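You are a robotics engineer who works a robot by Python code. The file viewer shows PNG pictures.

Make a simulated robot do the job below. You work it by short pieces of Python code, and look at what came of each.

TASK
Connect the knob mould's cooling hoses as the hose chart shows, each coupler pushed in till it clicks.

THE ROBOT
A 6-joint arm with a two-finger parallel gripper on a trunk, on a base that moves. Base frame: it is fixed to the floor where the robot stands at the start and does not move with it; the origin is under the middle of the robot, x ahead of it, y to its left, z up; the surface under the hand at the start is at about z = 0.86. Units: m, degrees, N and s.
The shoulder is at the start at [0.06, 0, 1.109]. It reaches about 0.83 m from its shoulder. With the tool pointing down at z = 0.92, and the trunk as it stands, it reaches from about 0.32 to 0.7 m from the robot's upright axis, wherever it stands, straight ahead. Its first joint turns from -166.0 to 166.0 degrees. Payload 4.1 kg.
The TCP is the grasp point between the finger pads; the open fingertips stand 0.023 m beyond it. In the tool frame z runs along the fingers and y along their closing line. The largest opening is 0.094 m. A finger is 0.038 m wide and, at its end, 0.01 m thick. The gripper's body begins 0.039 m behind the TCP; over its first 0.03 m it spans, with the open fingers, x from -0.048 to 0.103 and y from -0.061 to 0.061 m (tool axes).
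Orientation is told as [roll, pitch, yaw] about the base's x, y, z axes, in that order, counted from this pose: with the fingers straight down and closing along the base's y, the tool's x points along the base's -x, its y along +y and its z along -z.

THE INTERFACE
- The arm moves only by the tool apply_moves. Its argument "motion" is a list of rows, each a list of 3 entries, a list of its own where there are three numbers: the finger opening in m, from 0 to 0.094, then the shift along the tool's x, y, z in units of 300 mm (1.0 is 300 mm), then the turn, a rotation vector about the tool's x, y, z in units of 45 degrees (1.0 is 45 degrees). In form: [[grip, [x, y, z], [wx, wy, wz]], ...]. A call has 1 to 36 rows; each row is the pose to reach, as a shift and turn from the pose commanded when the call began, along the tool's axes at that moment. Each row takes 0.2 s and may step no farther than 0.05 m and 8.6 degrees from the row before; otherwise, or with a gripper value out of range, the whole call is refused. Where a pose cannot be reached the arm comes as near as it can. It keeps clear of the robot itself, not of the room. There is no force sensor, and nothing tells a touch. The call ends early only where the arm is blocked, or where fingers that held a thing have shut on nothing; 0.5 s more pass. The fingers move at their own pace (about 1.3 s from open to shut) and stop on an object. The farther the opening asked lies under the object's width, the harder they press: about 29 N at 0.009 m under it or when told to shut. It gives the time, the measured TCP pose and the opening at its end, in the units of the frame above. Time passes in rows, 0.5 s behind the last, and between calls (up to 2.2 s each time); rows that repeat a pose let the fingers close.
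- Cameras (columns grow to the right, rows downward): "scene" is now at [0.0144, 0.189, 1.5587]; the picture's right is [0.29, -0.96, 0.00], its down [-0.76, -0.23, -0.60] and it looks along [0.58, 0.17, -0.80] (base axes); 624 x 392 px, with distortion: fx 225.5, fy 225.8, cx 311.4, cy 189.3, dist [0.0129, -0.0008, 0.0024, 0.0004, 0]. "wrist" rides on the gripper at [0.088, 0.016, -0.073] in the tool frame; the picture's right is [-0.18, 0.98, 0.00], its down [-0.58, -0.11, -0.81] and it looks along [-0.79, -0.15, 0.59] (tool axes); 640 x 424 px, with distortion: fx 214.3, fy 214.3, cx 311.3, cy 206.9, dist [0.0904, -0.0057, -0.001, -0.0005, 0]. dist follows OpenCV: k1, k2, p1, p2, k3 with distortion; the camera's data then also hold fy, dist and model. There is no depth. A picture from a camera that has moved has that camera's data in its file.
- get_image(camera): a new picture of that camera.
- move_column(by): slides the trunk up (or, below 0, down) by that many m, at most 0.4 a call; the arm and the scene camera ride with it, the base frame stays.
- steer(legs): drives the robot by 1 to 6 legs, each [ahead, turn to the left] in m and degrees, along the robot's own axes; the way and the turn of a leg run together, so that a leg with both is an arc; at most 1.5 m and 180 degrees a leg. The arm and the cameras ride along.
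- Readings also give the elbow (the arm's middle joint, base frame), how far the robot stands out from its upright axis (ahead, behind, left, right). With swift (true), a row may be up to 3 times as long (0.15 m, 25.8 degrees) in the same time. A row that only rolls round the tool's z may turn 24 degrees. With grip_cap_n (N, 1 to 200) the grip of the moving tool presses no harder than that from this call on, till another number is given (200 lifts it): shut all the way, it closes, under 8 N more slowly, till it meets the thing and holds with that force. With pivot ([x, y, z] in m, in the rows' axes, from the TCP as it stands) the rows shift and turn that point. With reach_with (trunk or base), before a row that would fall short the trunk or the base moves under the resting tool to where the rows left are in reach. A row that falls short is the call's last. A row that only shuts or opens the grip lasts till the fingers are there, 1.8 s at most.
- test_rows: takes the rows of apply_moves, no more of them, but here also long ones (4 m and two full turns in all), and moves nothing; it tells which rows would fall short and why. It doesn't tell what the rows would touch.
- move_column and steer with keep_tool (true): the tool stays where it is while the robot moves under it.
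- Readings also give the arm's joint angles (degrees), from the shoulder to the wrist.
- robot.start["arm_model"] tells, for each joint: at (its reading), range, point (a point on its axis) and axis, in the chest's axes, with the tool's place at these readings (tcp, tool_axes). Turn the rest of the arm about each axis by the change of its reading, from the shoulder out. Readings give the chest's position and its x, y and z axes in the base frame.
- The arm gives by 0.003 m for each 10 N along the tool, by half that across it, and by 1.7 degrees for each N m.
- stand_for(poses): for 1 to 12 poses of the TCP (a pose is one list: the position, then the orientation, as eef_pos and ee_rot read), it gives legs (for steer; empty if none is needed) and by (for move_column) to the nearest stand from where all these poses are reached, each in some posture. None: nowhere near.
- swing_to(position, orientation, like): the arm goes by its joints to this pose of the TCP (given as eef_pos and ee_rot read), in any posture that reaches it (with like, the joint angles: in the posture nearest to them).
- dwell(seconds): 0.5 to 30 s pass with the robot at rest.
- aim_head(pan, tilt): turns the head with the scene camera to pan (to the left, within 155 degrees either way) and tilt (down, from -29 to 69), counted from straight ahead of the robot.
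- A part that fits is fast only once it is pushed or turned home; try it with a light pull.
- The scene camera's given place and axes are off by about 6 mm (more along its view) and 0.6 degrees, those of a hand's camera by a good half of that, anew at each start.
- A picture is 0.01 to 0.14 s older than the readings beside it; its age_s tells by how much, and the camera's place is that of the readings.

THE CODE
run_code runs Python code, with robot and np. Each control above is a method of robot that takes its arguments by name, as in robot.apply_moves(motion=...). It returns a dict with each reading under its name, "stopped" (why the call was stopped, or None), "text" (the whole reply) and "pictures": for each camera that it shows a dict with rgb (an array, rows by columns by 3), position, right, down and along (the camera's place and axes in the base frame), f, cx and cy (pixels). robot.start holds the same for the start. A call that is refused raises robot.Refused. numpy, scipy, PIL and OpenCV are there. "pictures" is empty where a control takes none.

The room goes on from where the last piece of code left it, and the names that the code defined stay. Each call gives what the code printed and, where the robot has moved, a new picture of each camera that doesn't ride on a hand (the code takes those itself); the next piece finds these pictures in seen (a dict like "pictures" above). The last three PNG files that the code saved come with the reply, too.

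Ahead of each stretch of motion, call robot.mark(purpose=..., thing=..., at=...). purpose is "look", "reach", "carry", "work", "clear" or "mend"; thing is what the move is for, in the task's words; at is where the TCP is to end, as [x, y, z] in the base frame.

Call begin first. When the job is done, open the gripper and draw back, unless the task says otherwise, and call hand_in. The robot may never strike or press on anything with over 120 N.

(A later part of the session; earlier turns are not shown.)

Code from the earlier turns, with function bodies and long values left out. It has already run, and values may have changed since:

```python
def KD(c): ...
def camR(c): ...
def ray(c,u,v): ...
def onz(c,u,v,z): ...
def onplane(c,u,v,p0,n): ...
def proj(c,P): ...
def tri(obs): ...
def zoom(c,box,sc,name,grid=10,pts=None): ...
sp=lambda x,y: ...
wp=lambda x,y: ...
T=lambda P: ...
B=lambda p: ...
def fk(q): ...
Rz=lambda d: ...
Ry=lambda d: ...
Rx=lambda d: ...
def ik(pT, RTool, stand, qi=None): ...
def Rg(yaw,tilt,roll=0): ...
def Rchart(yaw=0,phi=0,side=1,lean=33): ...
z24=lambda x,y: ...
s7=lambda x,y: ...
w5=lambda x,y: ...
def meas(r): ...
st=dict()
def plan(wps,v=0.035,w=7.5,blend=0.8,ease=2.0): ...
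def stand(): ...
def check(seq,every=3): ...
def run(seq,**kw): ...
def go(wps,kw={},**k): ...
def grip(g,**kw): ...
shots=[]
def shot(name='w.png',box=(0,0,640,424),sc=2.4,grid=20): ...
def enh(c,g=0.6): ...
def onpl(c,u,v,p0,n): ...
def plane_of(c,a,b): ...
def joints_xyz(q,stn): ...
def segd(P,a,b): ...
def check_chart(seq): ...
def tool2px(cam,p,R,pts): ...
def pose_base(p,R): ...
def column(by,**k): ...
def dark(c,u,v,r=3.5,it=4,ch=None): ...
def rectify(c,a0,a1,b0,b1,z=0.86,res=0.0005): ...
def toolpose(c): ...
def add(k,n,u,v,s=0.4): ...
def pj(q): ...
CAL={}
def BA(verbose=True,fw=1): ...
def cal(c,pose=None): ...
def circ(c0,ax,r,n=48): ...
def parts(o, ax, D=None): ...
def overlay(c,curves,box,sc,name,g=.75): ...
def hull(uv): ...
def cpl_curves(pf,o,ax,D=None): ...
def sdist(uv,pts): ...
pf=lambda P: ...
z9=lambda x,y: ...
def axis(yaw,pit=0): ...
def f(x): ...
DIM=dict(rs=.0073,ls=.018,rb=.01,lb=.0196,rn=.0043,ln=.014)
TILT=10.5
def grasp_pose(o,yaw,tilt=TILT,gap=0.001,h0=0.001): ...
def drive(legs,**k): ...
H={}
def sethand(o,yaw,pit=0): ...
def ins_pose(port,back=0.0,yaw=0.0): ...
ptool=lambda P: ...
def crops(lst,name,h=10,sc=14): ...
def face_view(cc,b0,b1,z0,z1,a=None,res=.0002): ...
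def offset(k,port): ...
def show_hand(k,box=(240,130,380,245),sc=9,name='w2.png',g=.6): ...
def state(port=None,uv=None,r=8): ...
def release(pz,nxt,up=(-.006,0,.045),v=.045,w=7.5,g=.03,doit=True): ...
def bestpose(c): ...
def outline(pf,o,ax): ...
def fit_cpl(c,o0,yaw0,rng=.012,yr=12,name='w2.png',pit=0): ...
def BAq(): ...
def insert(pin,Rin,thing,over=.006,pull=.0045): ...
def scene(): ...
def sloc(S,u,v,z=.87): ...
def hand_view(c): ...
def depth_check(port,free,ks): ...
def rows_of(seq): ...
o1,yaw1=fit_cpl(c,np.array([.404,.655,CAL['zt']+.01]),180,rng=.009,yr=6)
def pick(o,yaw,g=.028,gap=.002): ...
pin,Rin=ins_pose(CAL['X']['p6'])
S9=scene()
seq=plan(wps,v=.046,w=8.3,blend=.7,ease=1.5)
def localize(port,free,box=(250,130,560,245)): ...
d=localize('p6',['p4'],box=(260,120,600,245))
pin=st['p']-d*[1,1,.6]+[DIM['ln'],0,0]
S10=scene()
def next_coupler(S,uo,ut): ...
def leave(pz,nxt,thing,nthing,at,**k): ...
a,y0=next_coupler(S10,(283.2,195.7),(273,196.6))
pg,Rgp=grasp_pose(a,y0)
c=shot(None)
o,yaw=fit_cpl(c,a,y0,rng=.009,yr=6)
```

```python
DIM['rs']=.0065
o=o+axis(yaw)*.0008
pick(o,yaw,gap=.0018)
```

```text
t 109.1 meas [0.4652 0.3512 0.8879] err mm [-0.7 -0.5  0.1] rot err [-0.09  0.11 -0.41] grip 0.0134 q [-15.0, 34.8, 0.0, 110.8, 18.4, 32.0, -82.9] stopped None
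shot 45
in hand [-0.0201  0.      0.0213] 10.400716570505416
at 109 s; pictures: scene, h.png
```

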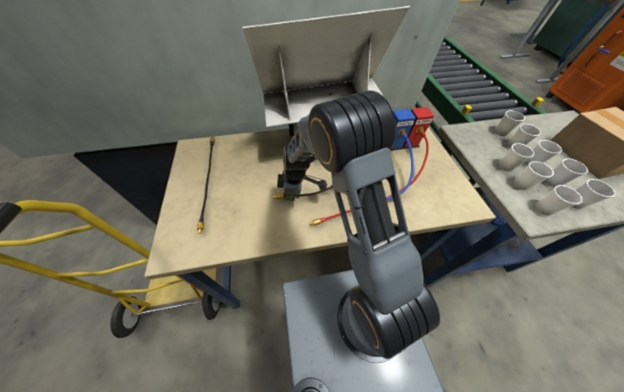

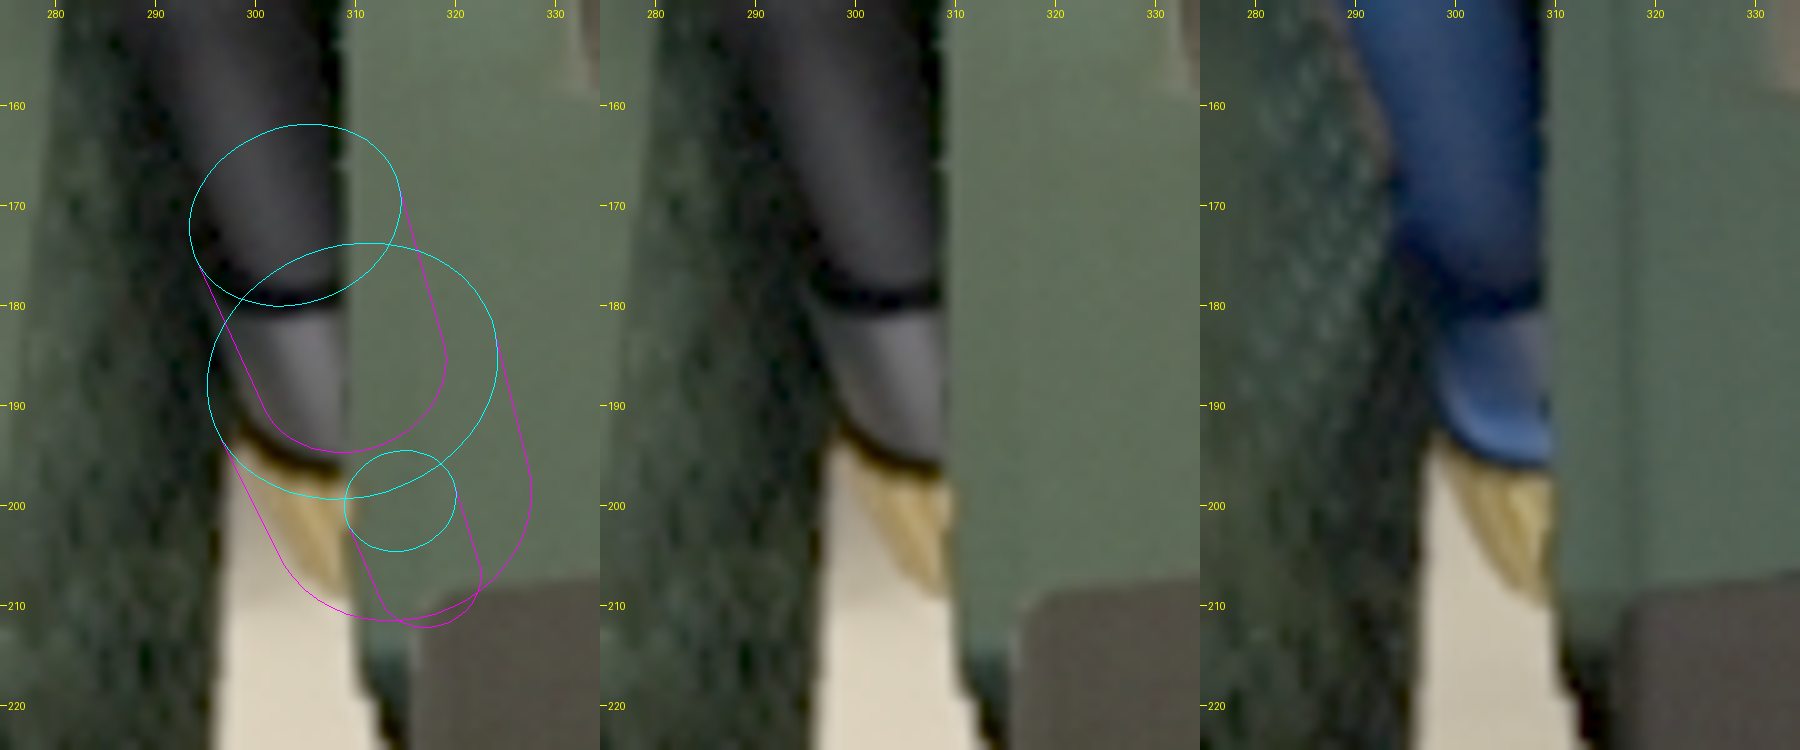

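```python
H['o']=np.array([-.0209,0,.0214]); H['ax']=np.array([-np.cos(np.radians(10.9)),0,np.sin(np.radians(10.9))])
pin,Rin=ins_pose(CAL['X']['p4']); print(pin)
seq=plan([(st['p']+[.004,-.004,.035],Rg(78,TILT),0.0),([.495,.29,.945],Rg(38,TILT)),(pin-[.05,-.003,0],Rg(2,TILT)),(pin-[.02,0,0],Rin,0.0,.022)],v=.04,w=8.2)
t=robot.test_rows(motion=rows_of(seq+[(pin+[.007,0,0],Rin,0)]))['text']; print(len(seq),t); assert 'every row' in t
robot.mark(purpose='carry',thing='black hose coupler to port 4',at=[float(x) for x in B(pin)])
run(seq); c=shot(); hand_view(c); show_hand(-1,box=(140,120,400,245),sc=5.8)
```

```text
[0.5833 0.234  0.9421]
14 every row is in reach
t 112.3 meas [0.5629 0.2328 0.9419] err mm [-0.4 -1.1 -0.2] rot err [0.2  0.1  0.04] grip 0.0134 q [-2.9, 35.2, 0.0, 97.5, -0.7, 36.5, 3.4] stopped None
shot 46
at 112 s; pictures: scene, w.png, h.png, w2.png
```

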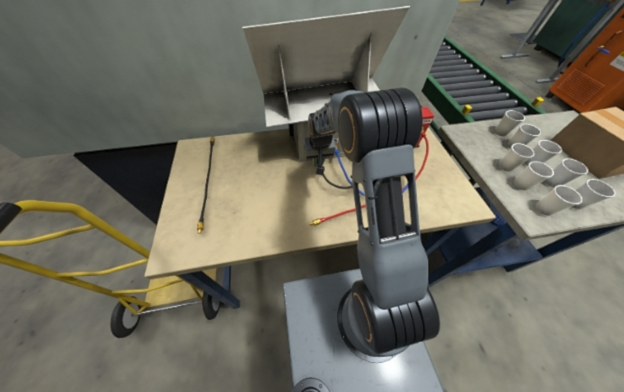

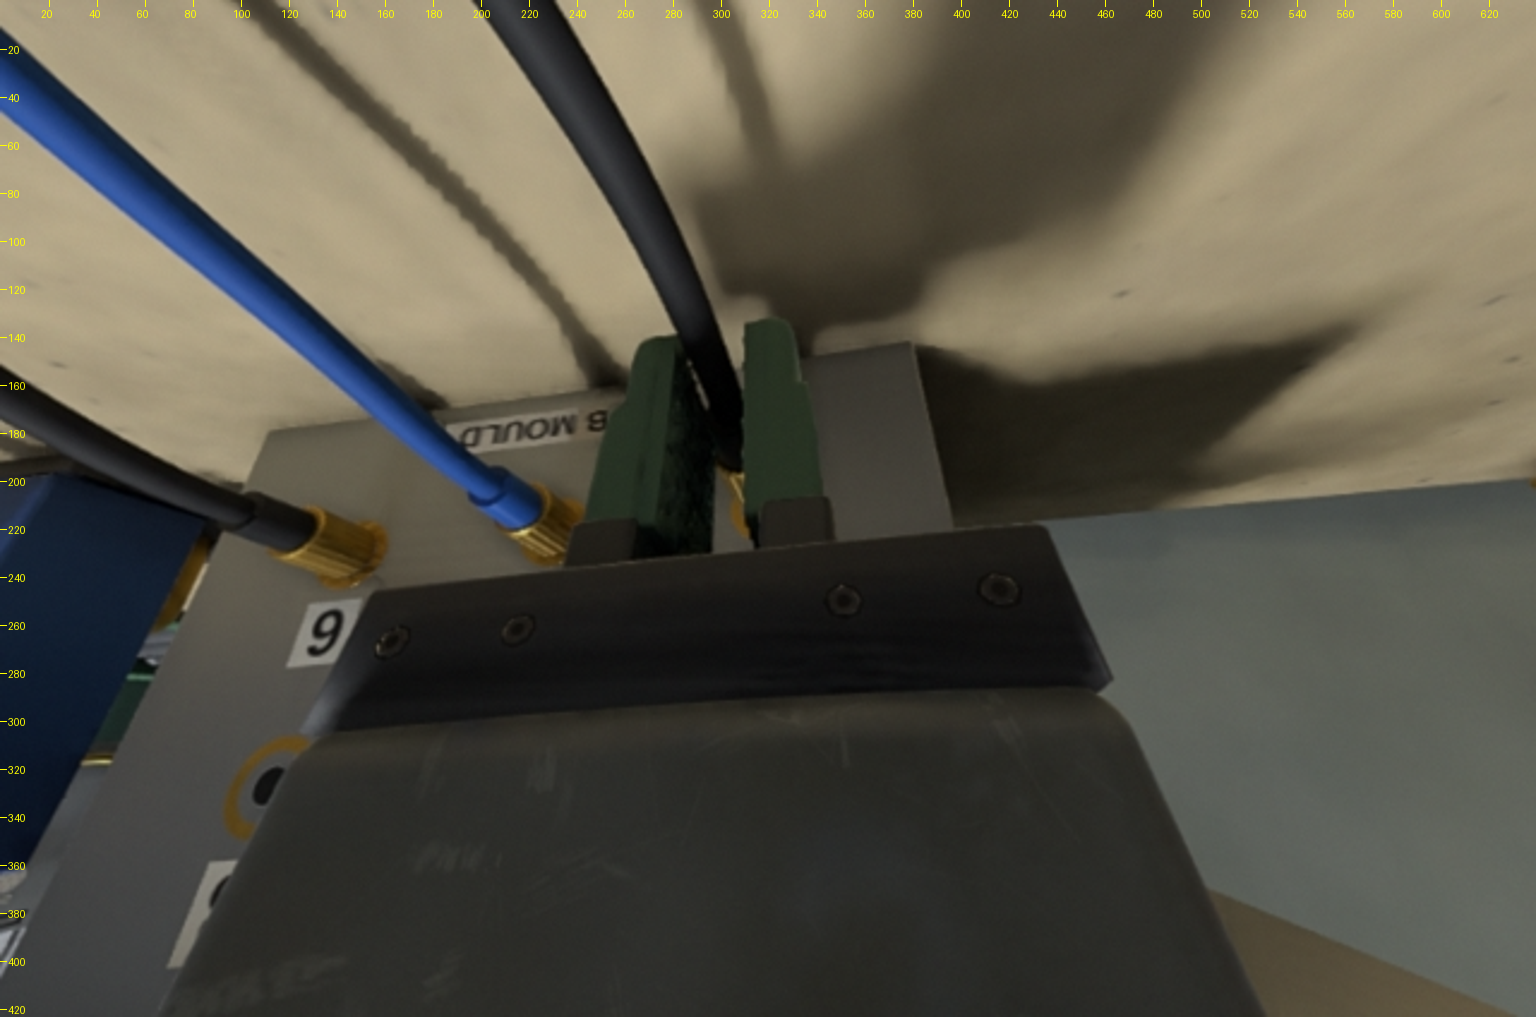

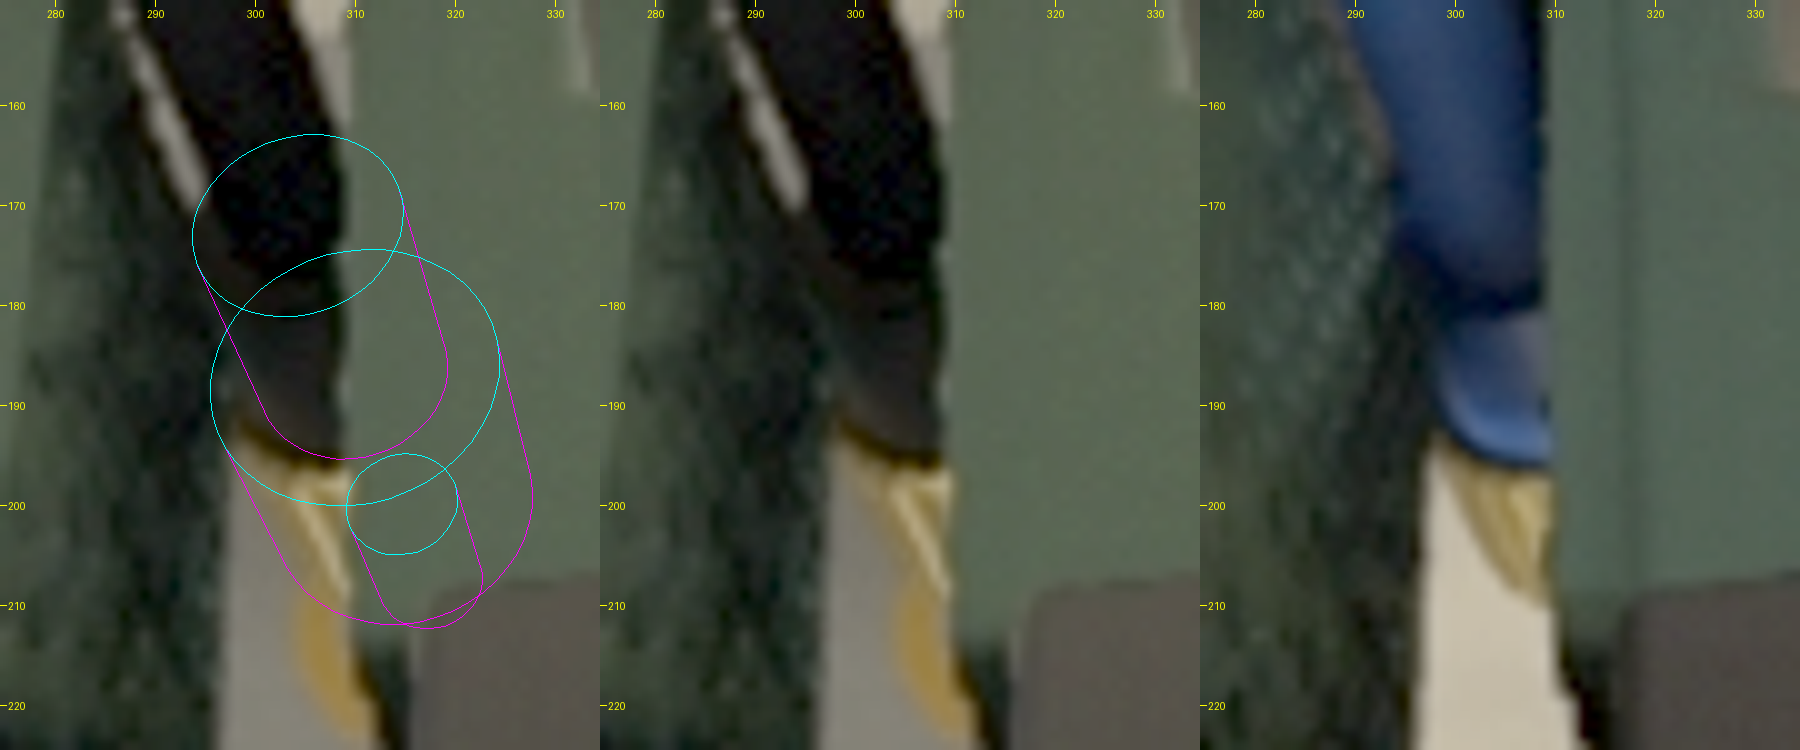

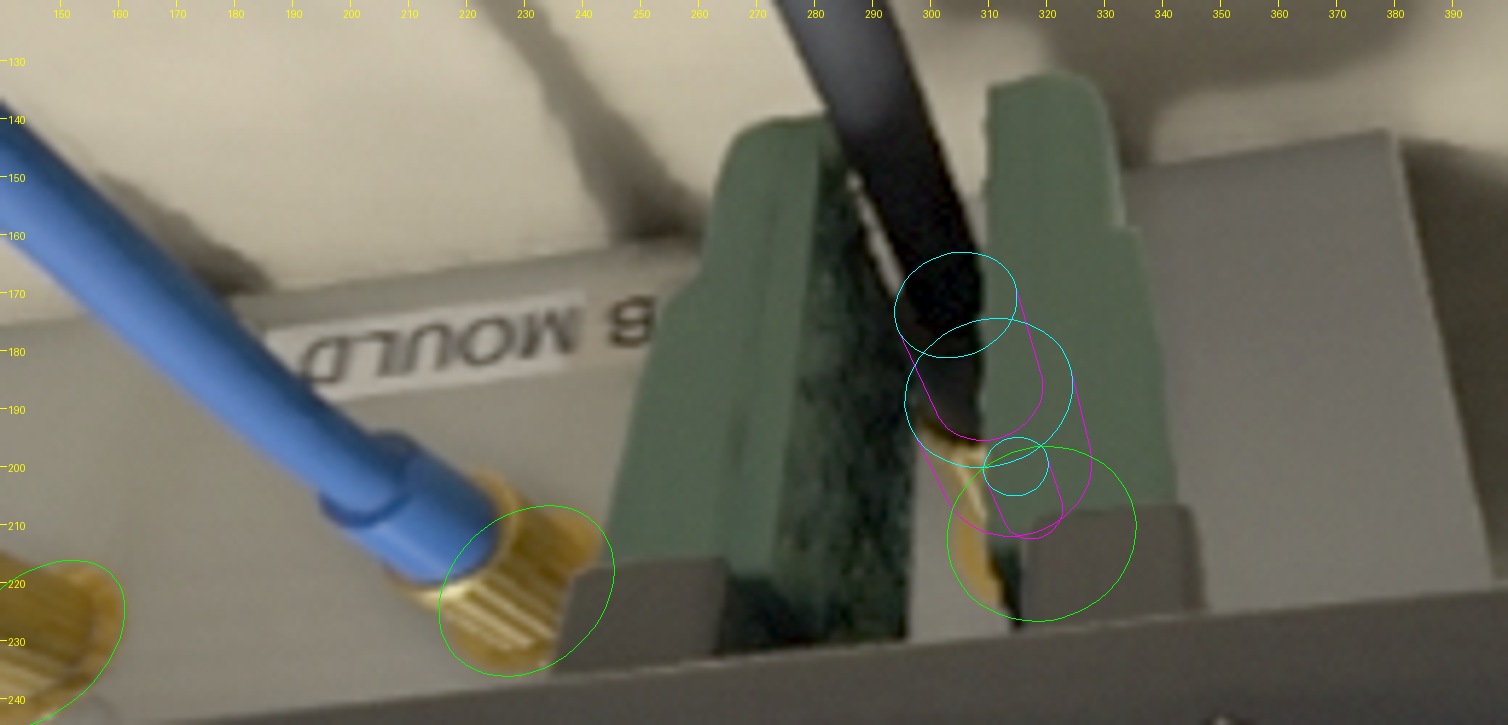

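```python
add(46,'sML',379.3,141.7,.7); add(46,'sMR',110.8,179,.8); add(46,'p5',230.3,221.2,.6)
BAq(); d=offset(46,'p4'); assert np.abs(d[1:]).max()<.0025
pin=st['p']-d*[1,1,.7]+[DIM['ln'],0,.0003]
insert(pin,Rin,'black hose coupler into port 4')
S11=scene(); zoom(S11,(295,195,365,240),14,'s.png',grid=5)
```

```text
res W0 s8 [-0.3538  1.5525]
cost 39.13706650785058 399 dp [-1.0784  4.4668 -2.4045] [0.3885 0.2684 0.6579] dr [-0.2093  0.088   0.0928] [0.0758 0.0961 0.0995] zt 0.860353786814447 0.0007864103499335233 df [-0.7248  0.8504 -0.2134]
tip-port mm [-7.2133  0.0667 -0.0011] yaw,pitch [ 0.1027 -0.1365]
t 113.3 meas [0.5752 0.2333 0.9416] err mm [-3.4 -0.6 -0.8] rot err [0.1  0.3  0.32] grip 0.0133 q [-2.7, 37.4, 0.0, 93.6, -0.4, 38.5, 2.8] stopped None
shot 47
entry err [-2.9717 -0.5133 -0.8849]
t 114.2 meas [0.5813 0.2343 0.9427] err mm [-9.2  0.4  0.3] rot err [0.19 0.9  0.34] grip 0.0133 q [-2.7, 38.9, 0.0, 90.9, -0.4, 40.4, 2.8] stopped None
shot 48
t 115.1 meas [0.581  0.2344 0.9424] err mm [1.  0.5 0. ] rot err [0.1  0.   0.22] grip 0.0133 q [-2.8, 37.8, 0.0, 92.7, -0.4, 38.6, 2.8] stopped None
shot 49
pushed [-2.6733  0.4477  0.1435] pulled [-2.7994  0.8967  0.091 ]
at 115 s; pictures: scene, h.png, s.png
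```

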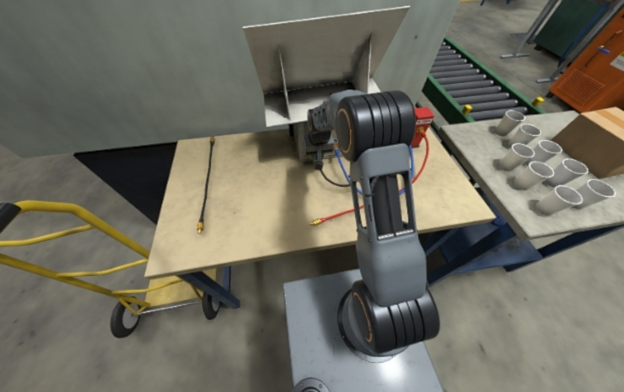

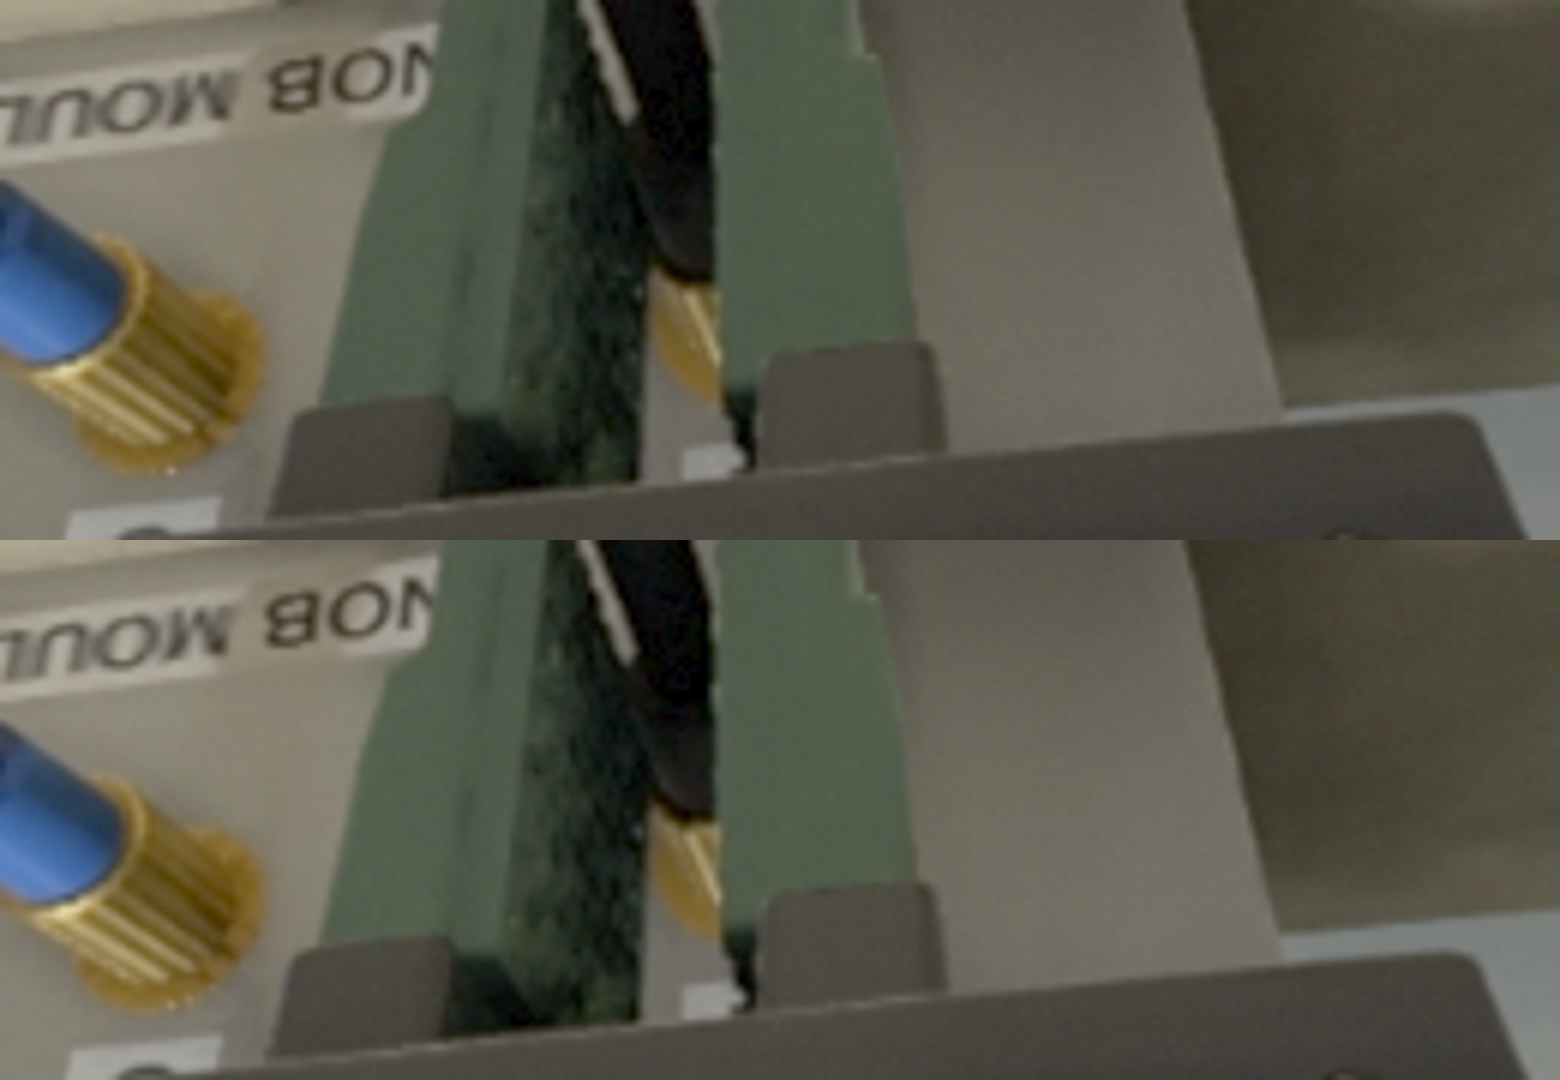

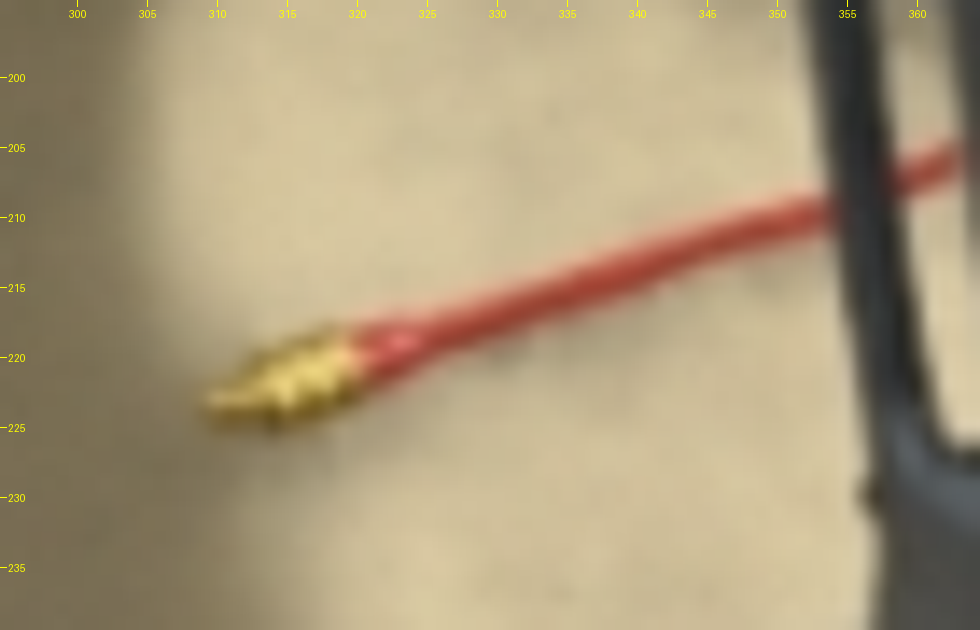

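```python
run([(pin-[.0068,0,0],Rin,0.0)]); c=shot(None); e=bestpose(c)[0]-st['p']; print(e*1e3); assert e[0]>.0022
a,y0=next_coupler(S11,(319.8,220.3),(309,223.8)); a[0]-=.001; pg,Rgp=grasp_pose(a,y0)
leave(pin+[-.0018,0.0004,0],[([.45,.26,.985],Rg(50,TILT),.03),(pg+[0,0,.04],Rgp,.03)],'black hose coupler','red hose coupler',pg,up=(-.022,0,.038),w=8.2)
DIM['rs']=.0073
c=shot(None); o,yaw=fit_cpl(c,a,y0,rng=.009,yr=6)
```

```text
t 115.4 meas [0.5809 0.2343 0.9425] err mm [3.2 0.4 0.1] rot err [ 0.2  -0.3   0.34] grip 0.0133 q [-2.7, 37.6, 0.0, 93.1, -0.4, 38.1, 2.7] stopped None
shot 50
[ 3.518  -0.2385  0.1719]
[0.352  0.2675 0.8704] 99.80116396750763
18 every row is in reach
t 116.4 meas [0.5809 0.2344 0.9429] err mm [-1.8  0.1  0.5] rot err [-0.   0.1  0.1] grip 0.0304 q [-2.9, 38.0, 0.0, 92.4, -0.8, 38.8, 3.4] stopped None
shot 51
t 120.1 meas [0.3545 0.2436 0.9293] err mm [-0.5 -0.4  1.9] rot err [0.08 0.11 0.02] grip 0.0304 q [-0.6, 14.5, 0.0, 135.6, 19.3, 33.2, -115.7] stopped None
shot 52
coupler [0.3494 0.2693 0.8704] 98.46076878850138 -0.3692379667176781 pose-cmd [-0.0469 -0.0467  1.2427]
at 120 s; pictures: scene, h.png, w2.png
```

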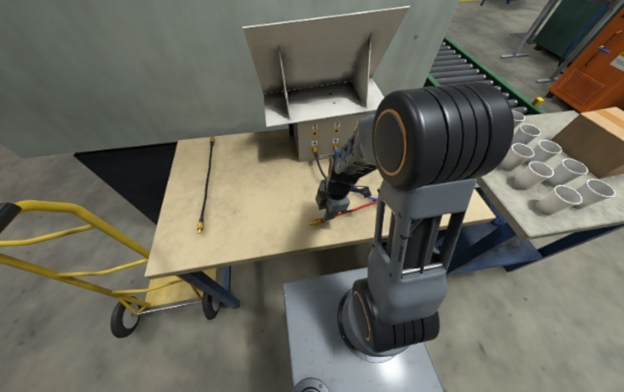

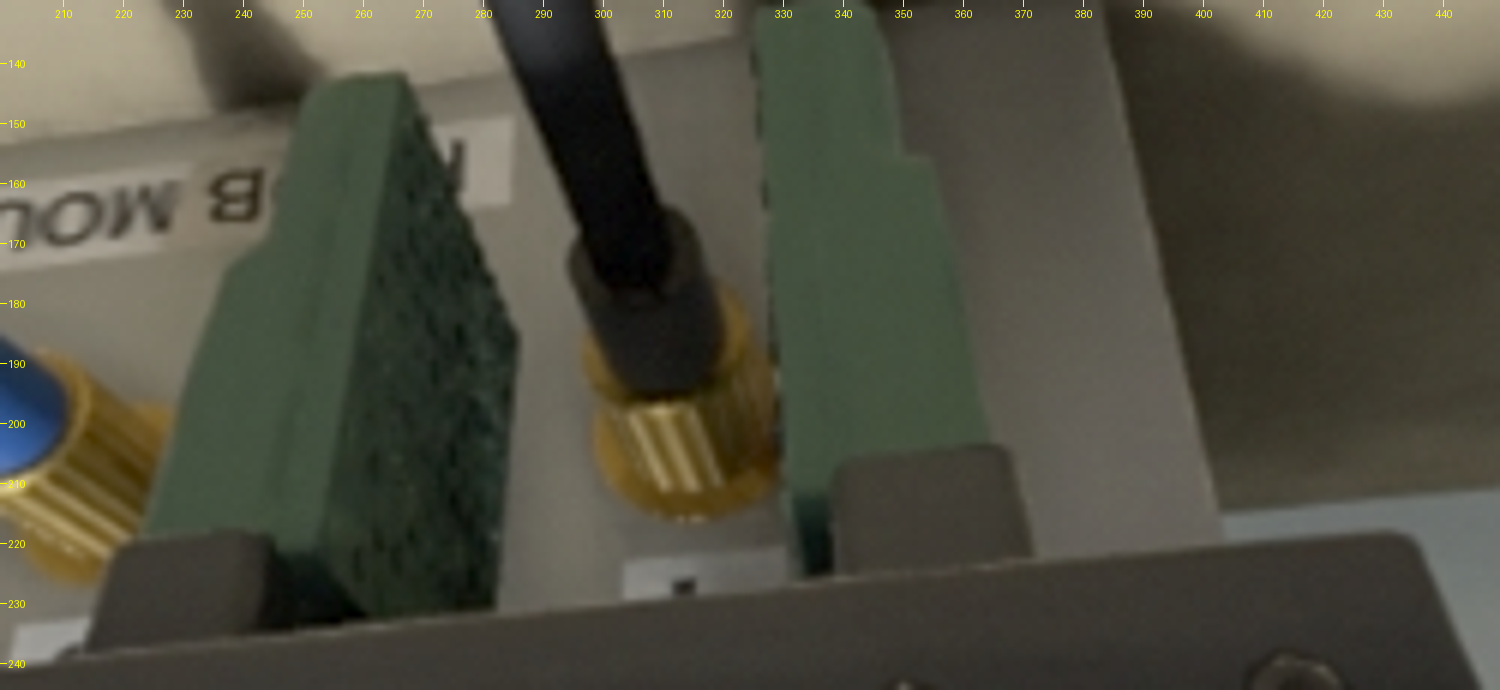

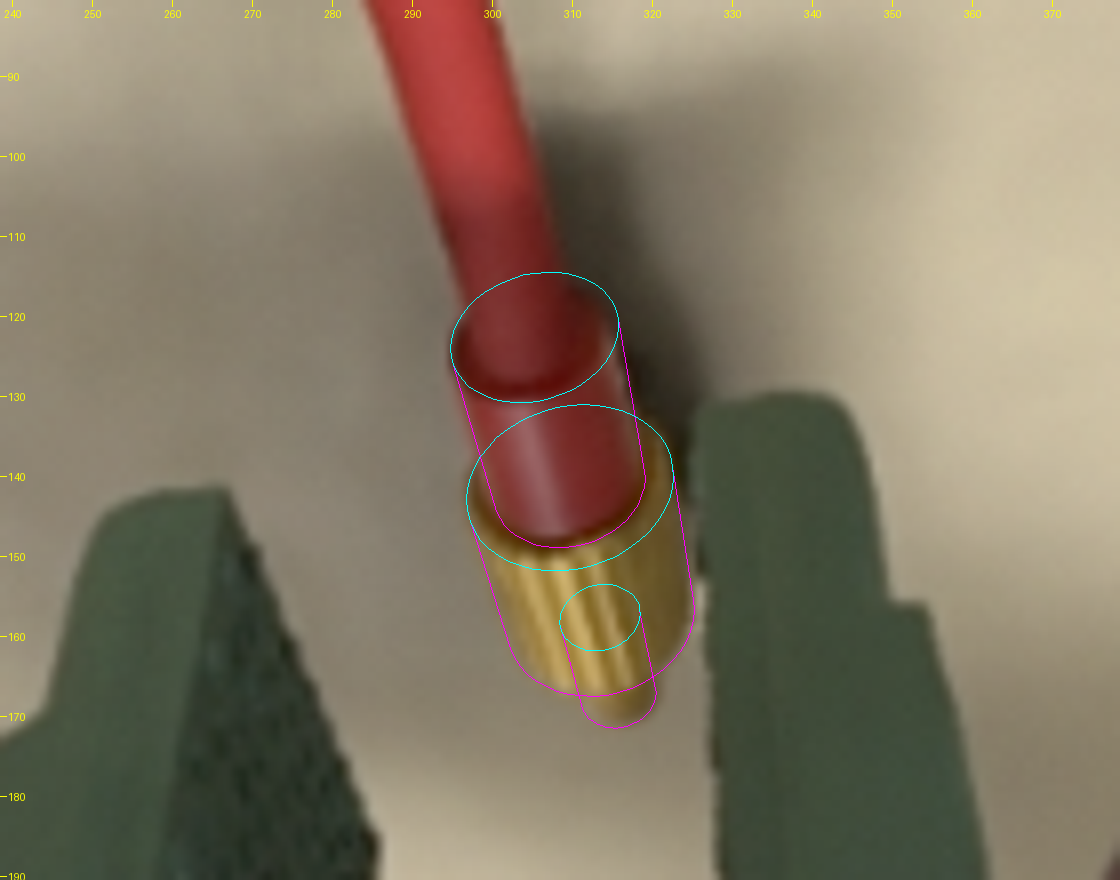

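```python
o=o-axis(yaw)*.0008
pick(o,yaw,gap=.0022)
cc=cal(shots[8]); print('chart foot edge',onpl(cc,*z24(1414,488),[0,.396,0],[0,1,0]))
p,e=tri([(cal(shots[8]),*z24(1170,540)),(cal(shots[7]),462.5,172.7)]); print('gusset foot',T(p),e)
```

```text
t 122.2 meas [0.3513 0.2438 0.8865] err mm [-1.9  0.1  0. ] rot err [0.07 0.21 0.08] grip 0.0135 q [-0.6, 22.0, 0.0, 136.2, 24.8, 25.6, -120.7] stopped None
shot 53
in hand [-0.0215  0.      0.0202] 10.599802278913057
chart foot edge [0.6216 0.396  1.0575]
gusset foot [0.6244 0.3155 1.0663] [array([-0.3,  0.1]), array([ 0.2, -0.1])]
at 122 s; pictures: scene, h.png
```

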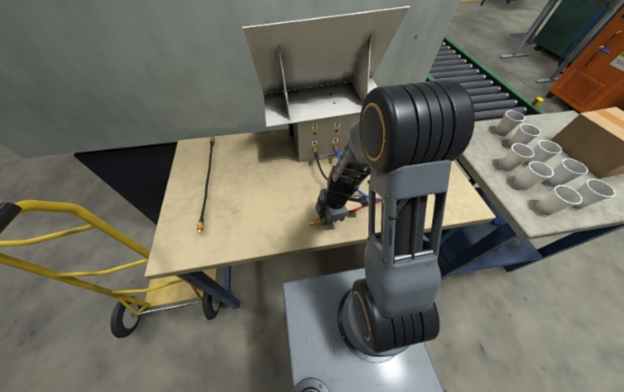

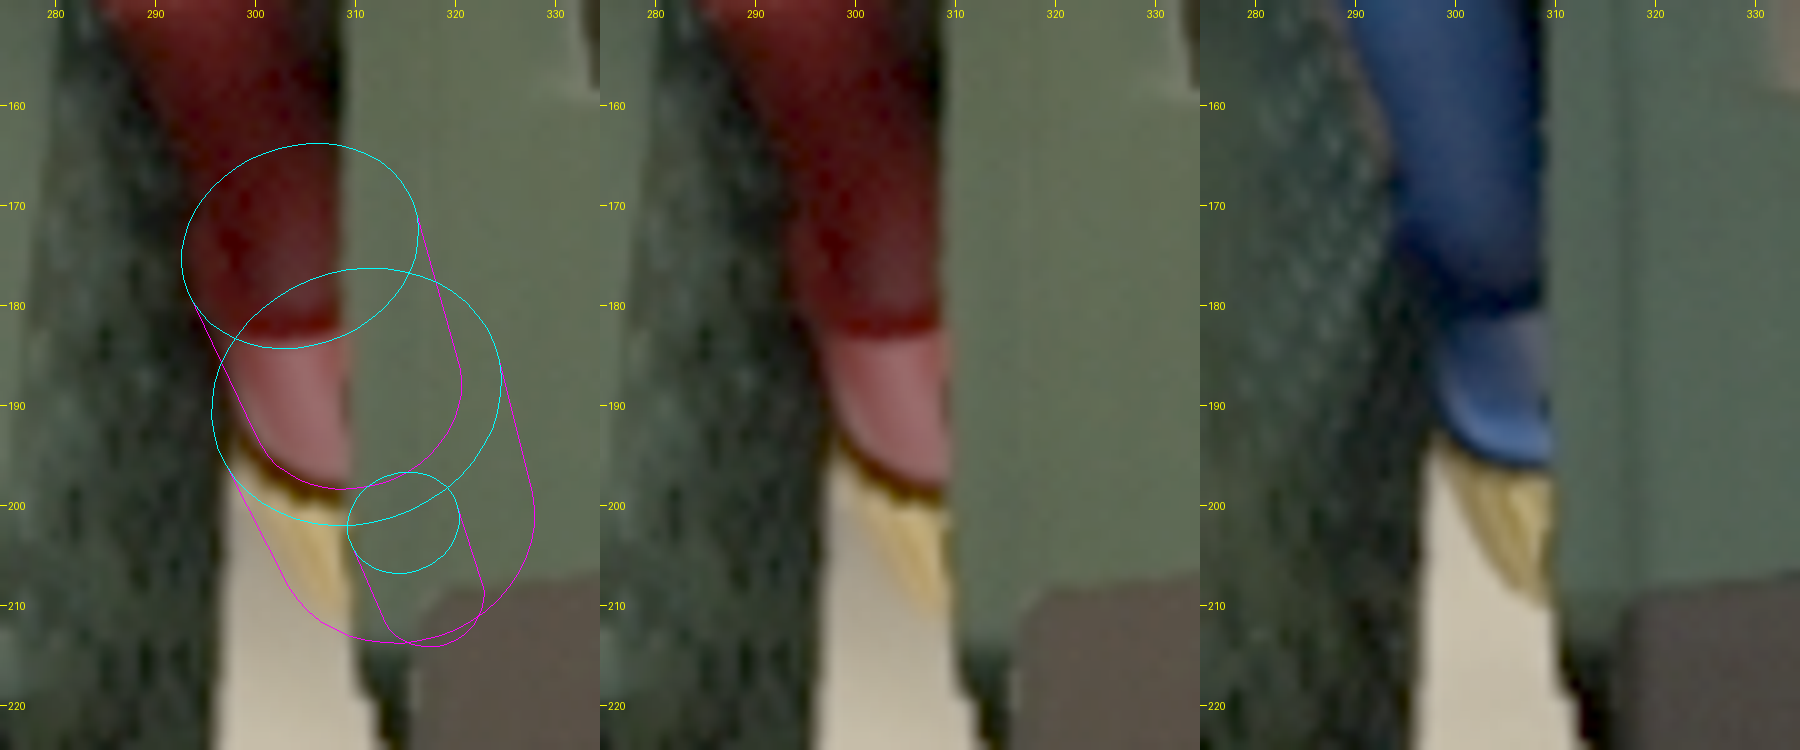

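```python
H['o']=np.array([-.0216,0,.0206])
pin,Rin=ins_pose(CAL['X']['p3']); print(pin)
seq=plan([(st['p']+[.003,-.015,.04],Rg(92,TILT),0.0),([.385,.15,.99],Rg(55,TILT)),([.46,.095,1.02],Rg(18,TILT)),(pin-[.055,-.002,0],Rg(1,TILT)),(pin-[.02,0,0],Rin,0.0,.022)],v=.04,w=8.2)
t=robot.test_rows(motion=rows_of(seq+[(pin+[.007,0,0],Rin,0)]))['text']; print(len(seq),t); assert 'every row' in t
robot.mark(purpose='carry',thing='red hose coupler to port 3',at=[float(x) for x in B(pin)])
run(seq); c=shot()
d=localize('p3',['p2','p1'],box=(260,120,600,245))
print('foot corners',sloc(S9,390,106.7,1.079),sloc(S10,265.5,126,1.057))
```

```text
[0.582  0.0742 1.0162]
16 every row is in reach
t 125.9 meas [0.5631 0.0735 1.0142] err mm [ 1.  -0.7 -2. ] rot err [0.2  0.3  0.24] grip 0.0135 q [15.8, 31.3, 0.0, 89.7, 3.8, 49.1, -18.2] stopped None
shot 54
p2 [422.8 203.1] [422.4  202.48]
p1 [555.7 189.1] [554.43 188.95]
  res W0 s8 [-0.3565  1.5563]
cost 39.79676024992929 409 dp [-1.0808  4.4602 -2.4171] [0.388  0.2638 0.6577] dr [-0.2101  0.0909  0.0891] [0.0731 0.0961 0.0986] zt 0.8603232786724763 0.0007855677387641183 df [-0.7248  0.8504 -0.2197]
tip-port mm [-5.7367 -0.6482 -1.6947] yaw,pitch [ 0.2552 -0.1951]
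foot corners [ 0.6231 -0.0227  1.079 ] [0.6234 0.4004 1.057 ]
at 126 s; pictures: scene, w.png, w2.png
```

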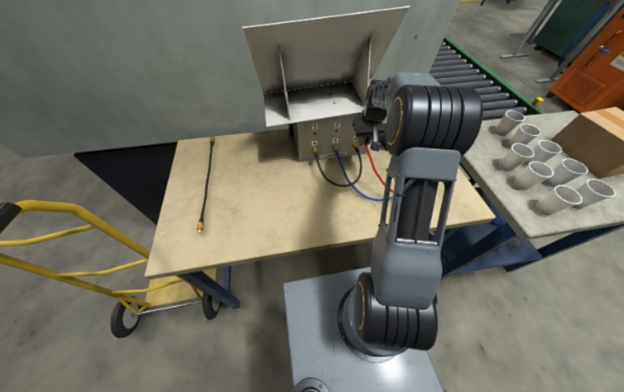

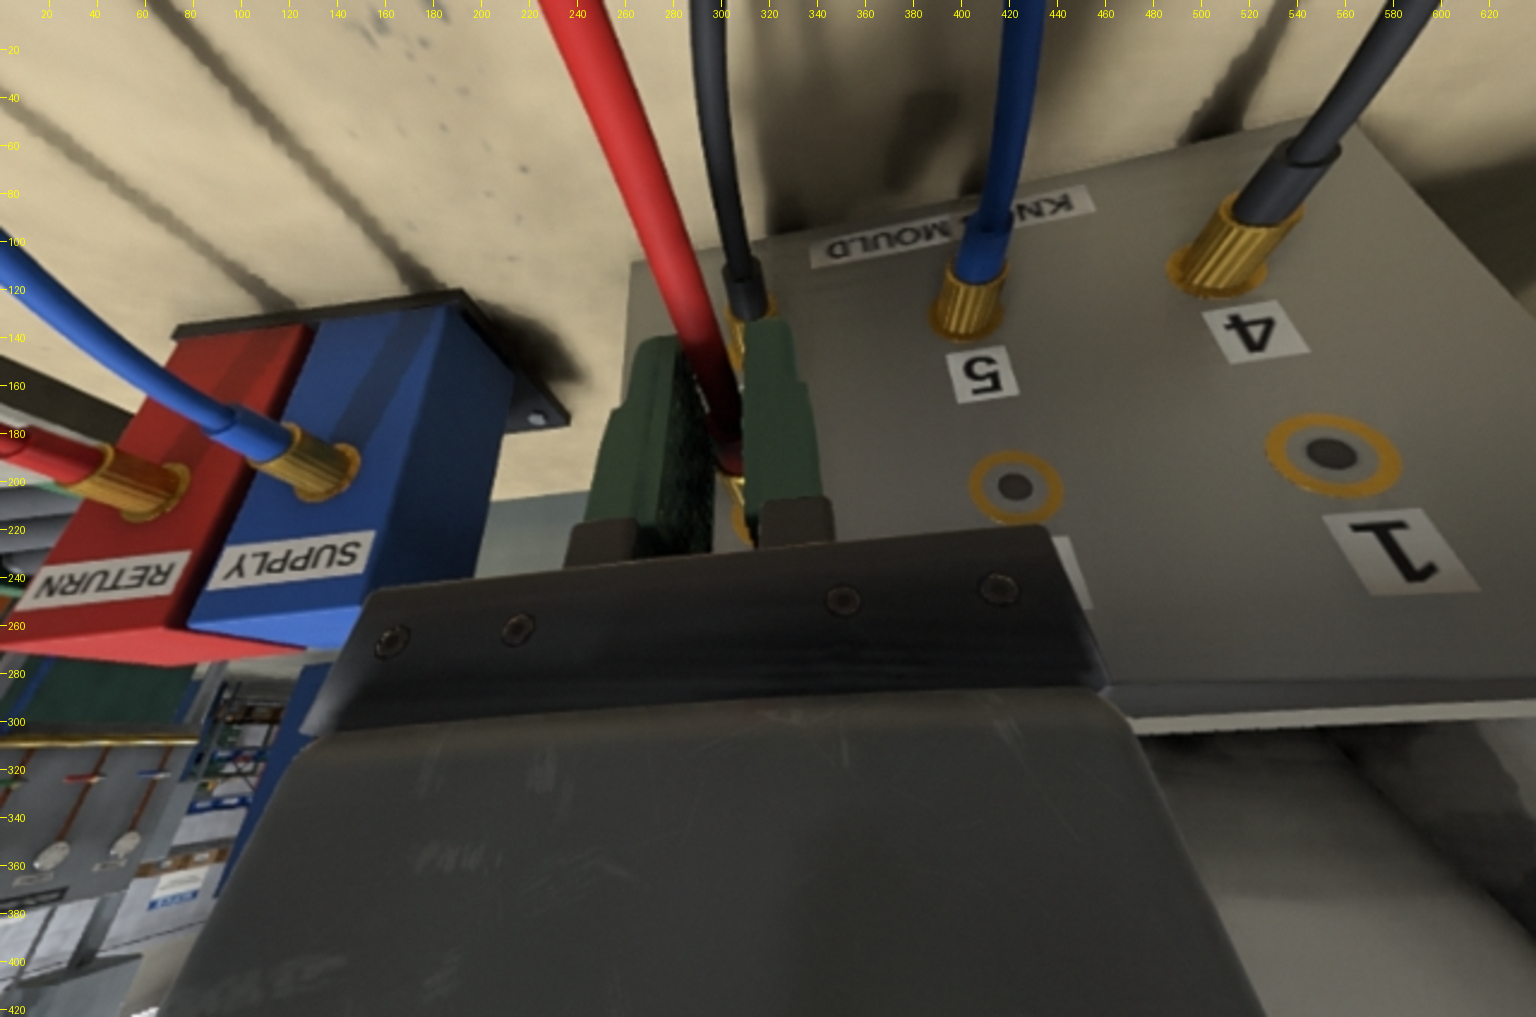

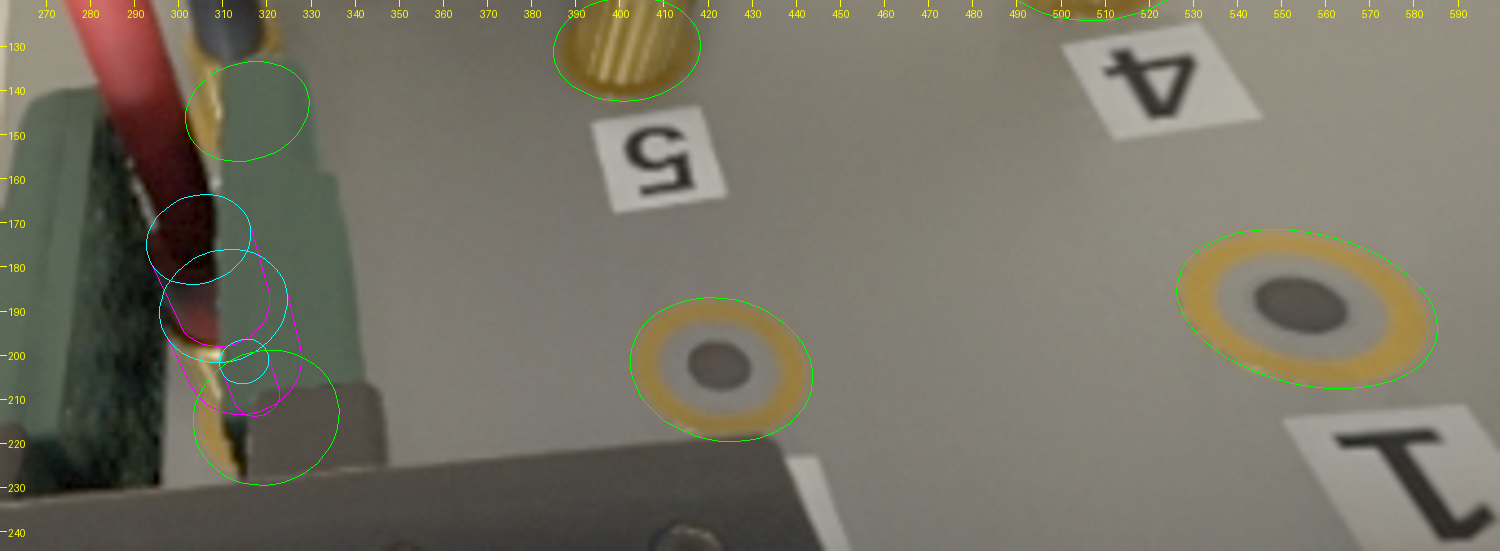

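```python
pin=st['p']-d*[1,1,.9]+[DIM['ln'],0,0]
insert(pin,Rin,'red hose coupler into port 3',pull=.0055)
depth_check('p3',['p2','p1'],[-2,-1]);
```

```text
t 126.9 meas [0.5746 0.0741 1.0173] err mm [-1.2 -0.8 -0.4] rot err [0.1  0.4  0.12] grip 0.0135 q [15.3, 33.1, 0.0, 86.3, 3.5, 50.6, -17.3] stopped None
shot 55
entry err [-1.4744 -0.6467 -1.1934]
t 127.7 meas [0.5817 0.0745 1.0175] err mm [-6.1 -0.4 -0.2] rot err [0.1  0.7  0.02] grip 0.0135 q [15.0, 35.0, 0.0, 83.3, 3.3, 52.3, -16.9] stopped None
shot 56
t 128.5 meas [0.5813 0.0749 1.0173] err mm [ 5.   0.1 -0.4] rot err [-0.2  -0.4   0.06] grip 0.0135 q [15.1, 33.6, 0.0, 85.4, 3.6, 50.3, -17.1] stopped None
shot 57
pushed [-0.0841 -1.0211 -0.1677] pulled [-0.3429 -0.1619 -0.5819]
56 p2 [428.9 187.1] [428.6  188.17]
56 p1 [580.3 168.6] [579.95 170.04]
57 p2 [427.6 187.1] [427.87 187.72]
57 p1 [578.8 169.2] [579.4 169.8]
  res W0 s8 [-0.3544  1.5498]
cost 40.84455794634606 429 dp [-1.0382  4.4876 -2.4593] [0.3862 0.259  0.6572] dr [-0.2059  0.0829  0.0967] [0.0703 0.0957 0.0975] zt 0.8603966337573294 0.0007835871562008312 df [-0.7173  0.8604 -0.2382]
tip-port mm [13.0389 -0.1965  0.2584] yaw,pitch [ 0.076  -0.7065]
tip-port mm [13.4341  0.3894  1.0336] yaw,pitch [0.0609 0.3974]
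at 129 s; pictures: scene, h.png
```

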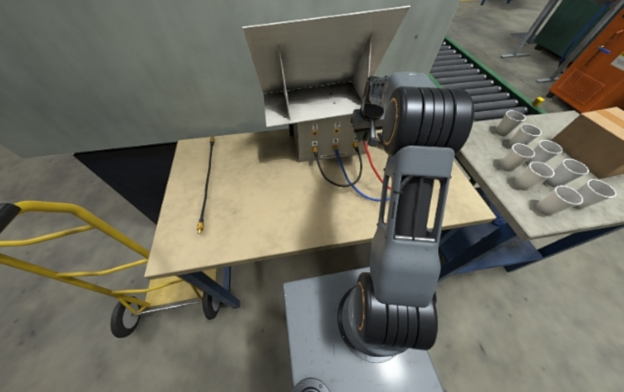

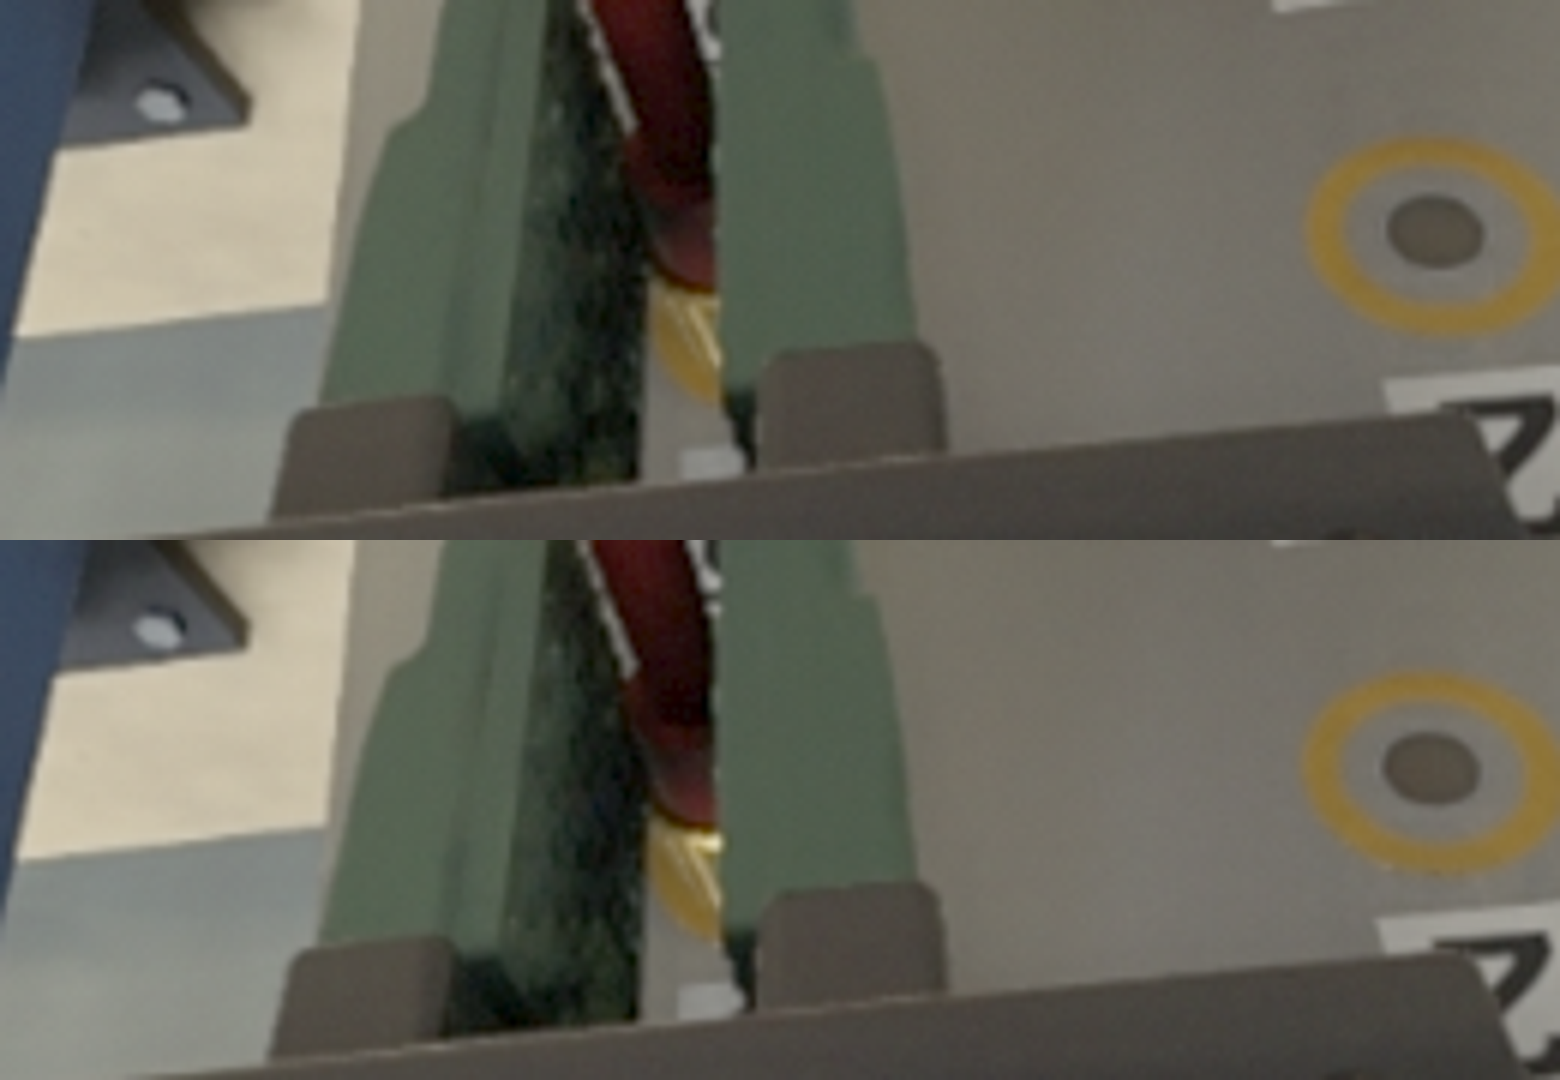

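```python
pg,Rgp=grasp_pose(o1,179.5)
leave(pin+[-.0005,0,0],[([.47,.36,1.03],Rg(85,TILT),.03),(pg+[0,0,.04],Rgp,.03)],'red hose coupler','black hose coupler',pg,up=(-.028,0,.03),w=8.2)
DIM['rs']=.0065
c=shot(None); o,yaw=fit_cpl(c,o1,180,rng=.006,yr=6)
S12=scene(); zoom(S12,(280,90,460,230),8,'s.png')
```

```text
28 every row is in reach
t 129.4 meas [0.5793 0.0732 1.0183] err mm [-2.  -1.6  0.6] rot err [-0.   0.1  0.1] grip 0.0303 q [15.1, 33.9, 0.0, 84.8, 3.5, 51.1, -17.1] stopped None
shot 58
t 135.1 meas [0.4345 0.6464 0.9274] err mm [ 0.3 -1.9 -0.1] rot err [-0.1  -0.1   0.02] grip 0.0303 q [-46.3, 59.0, 0.0, 56.5, 7.9, 71.9, -136.0] stopped None
shot 59
coupler [0.4089 0.6502 0.8702] 178.90988643600542 -0.3551994744240564 pose-cmd [ 0.2653 -0.7499  0.1407]
at 135 s; pictures: scene, h.png, w2.png, s.png
```

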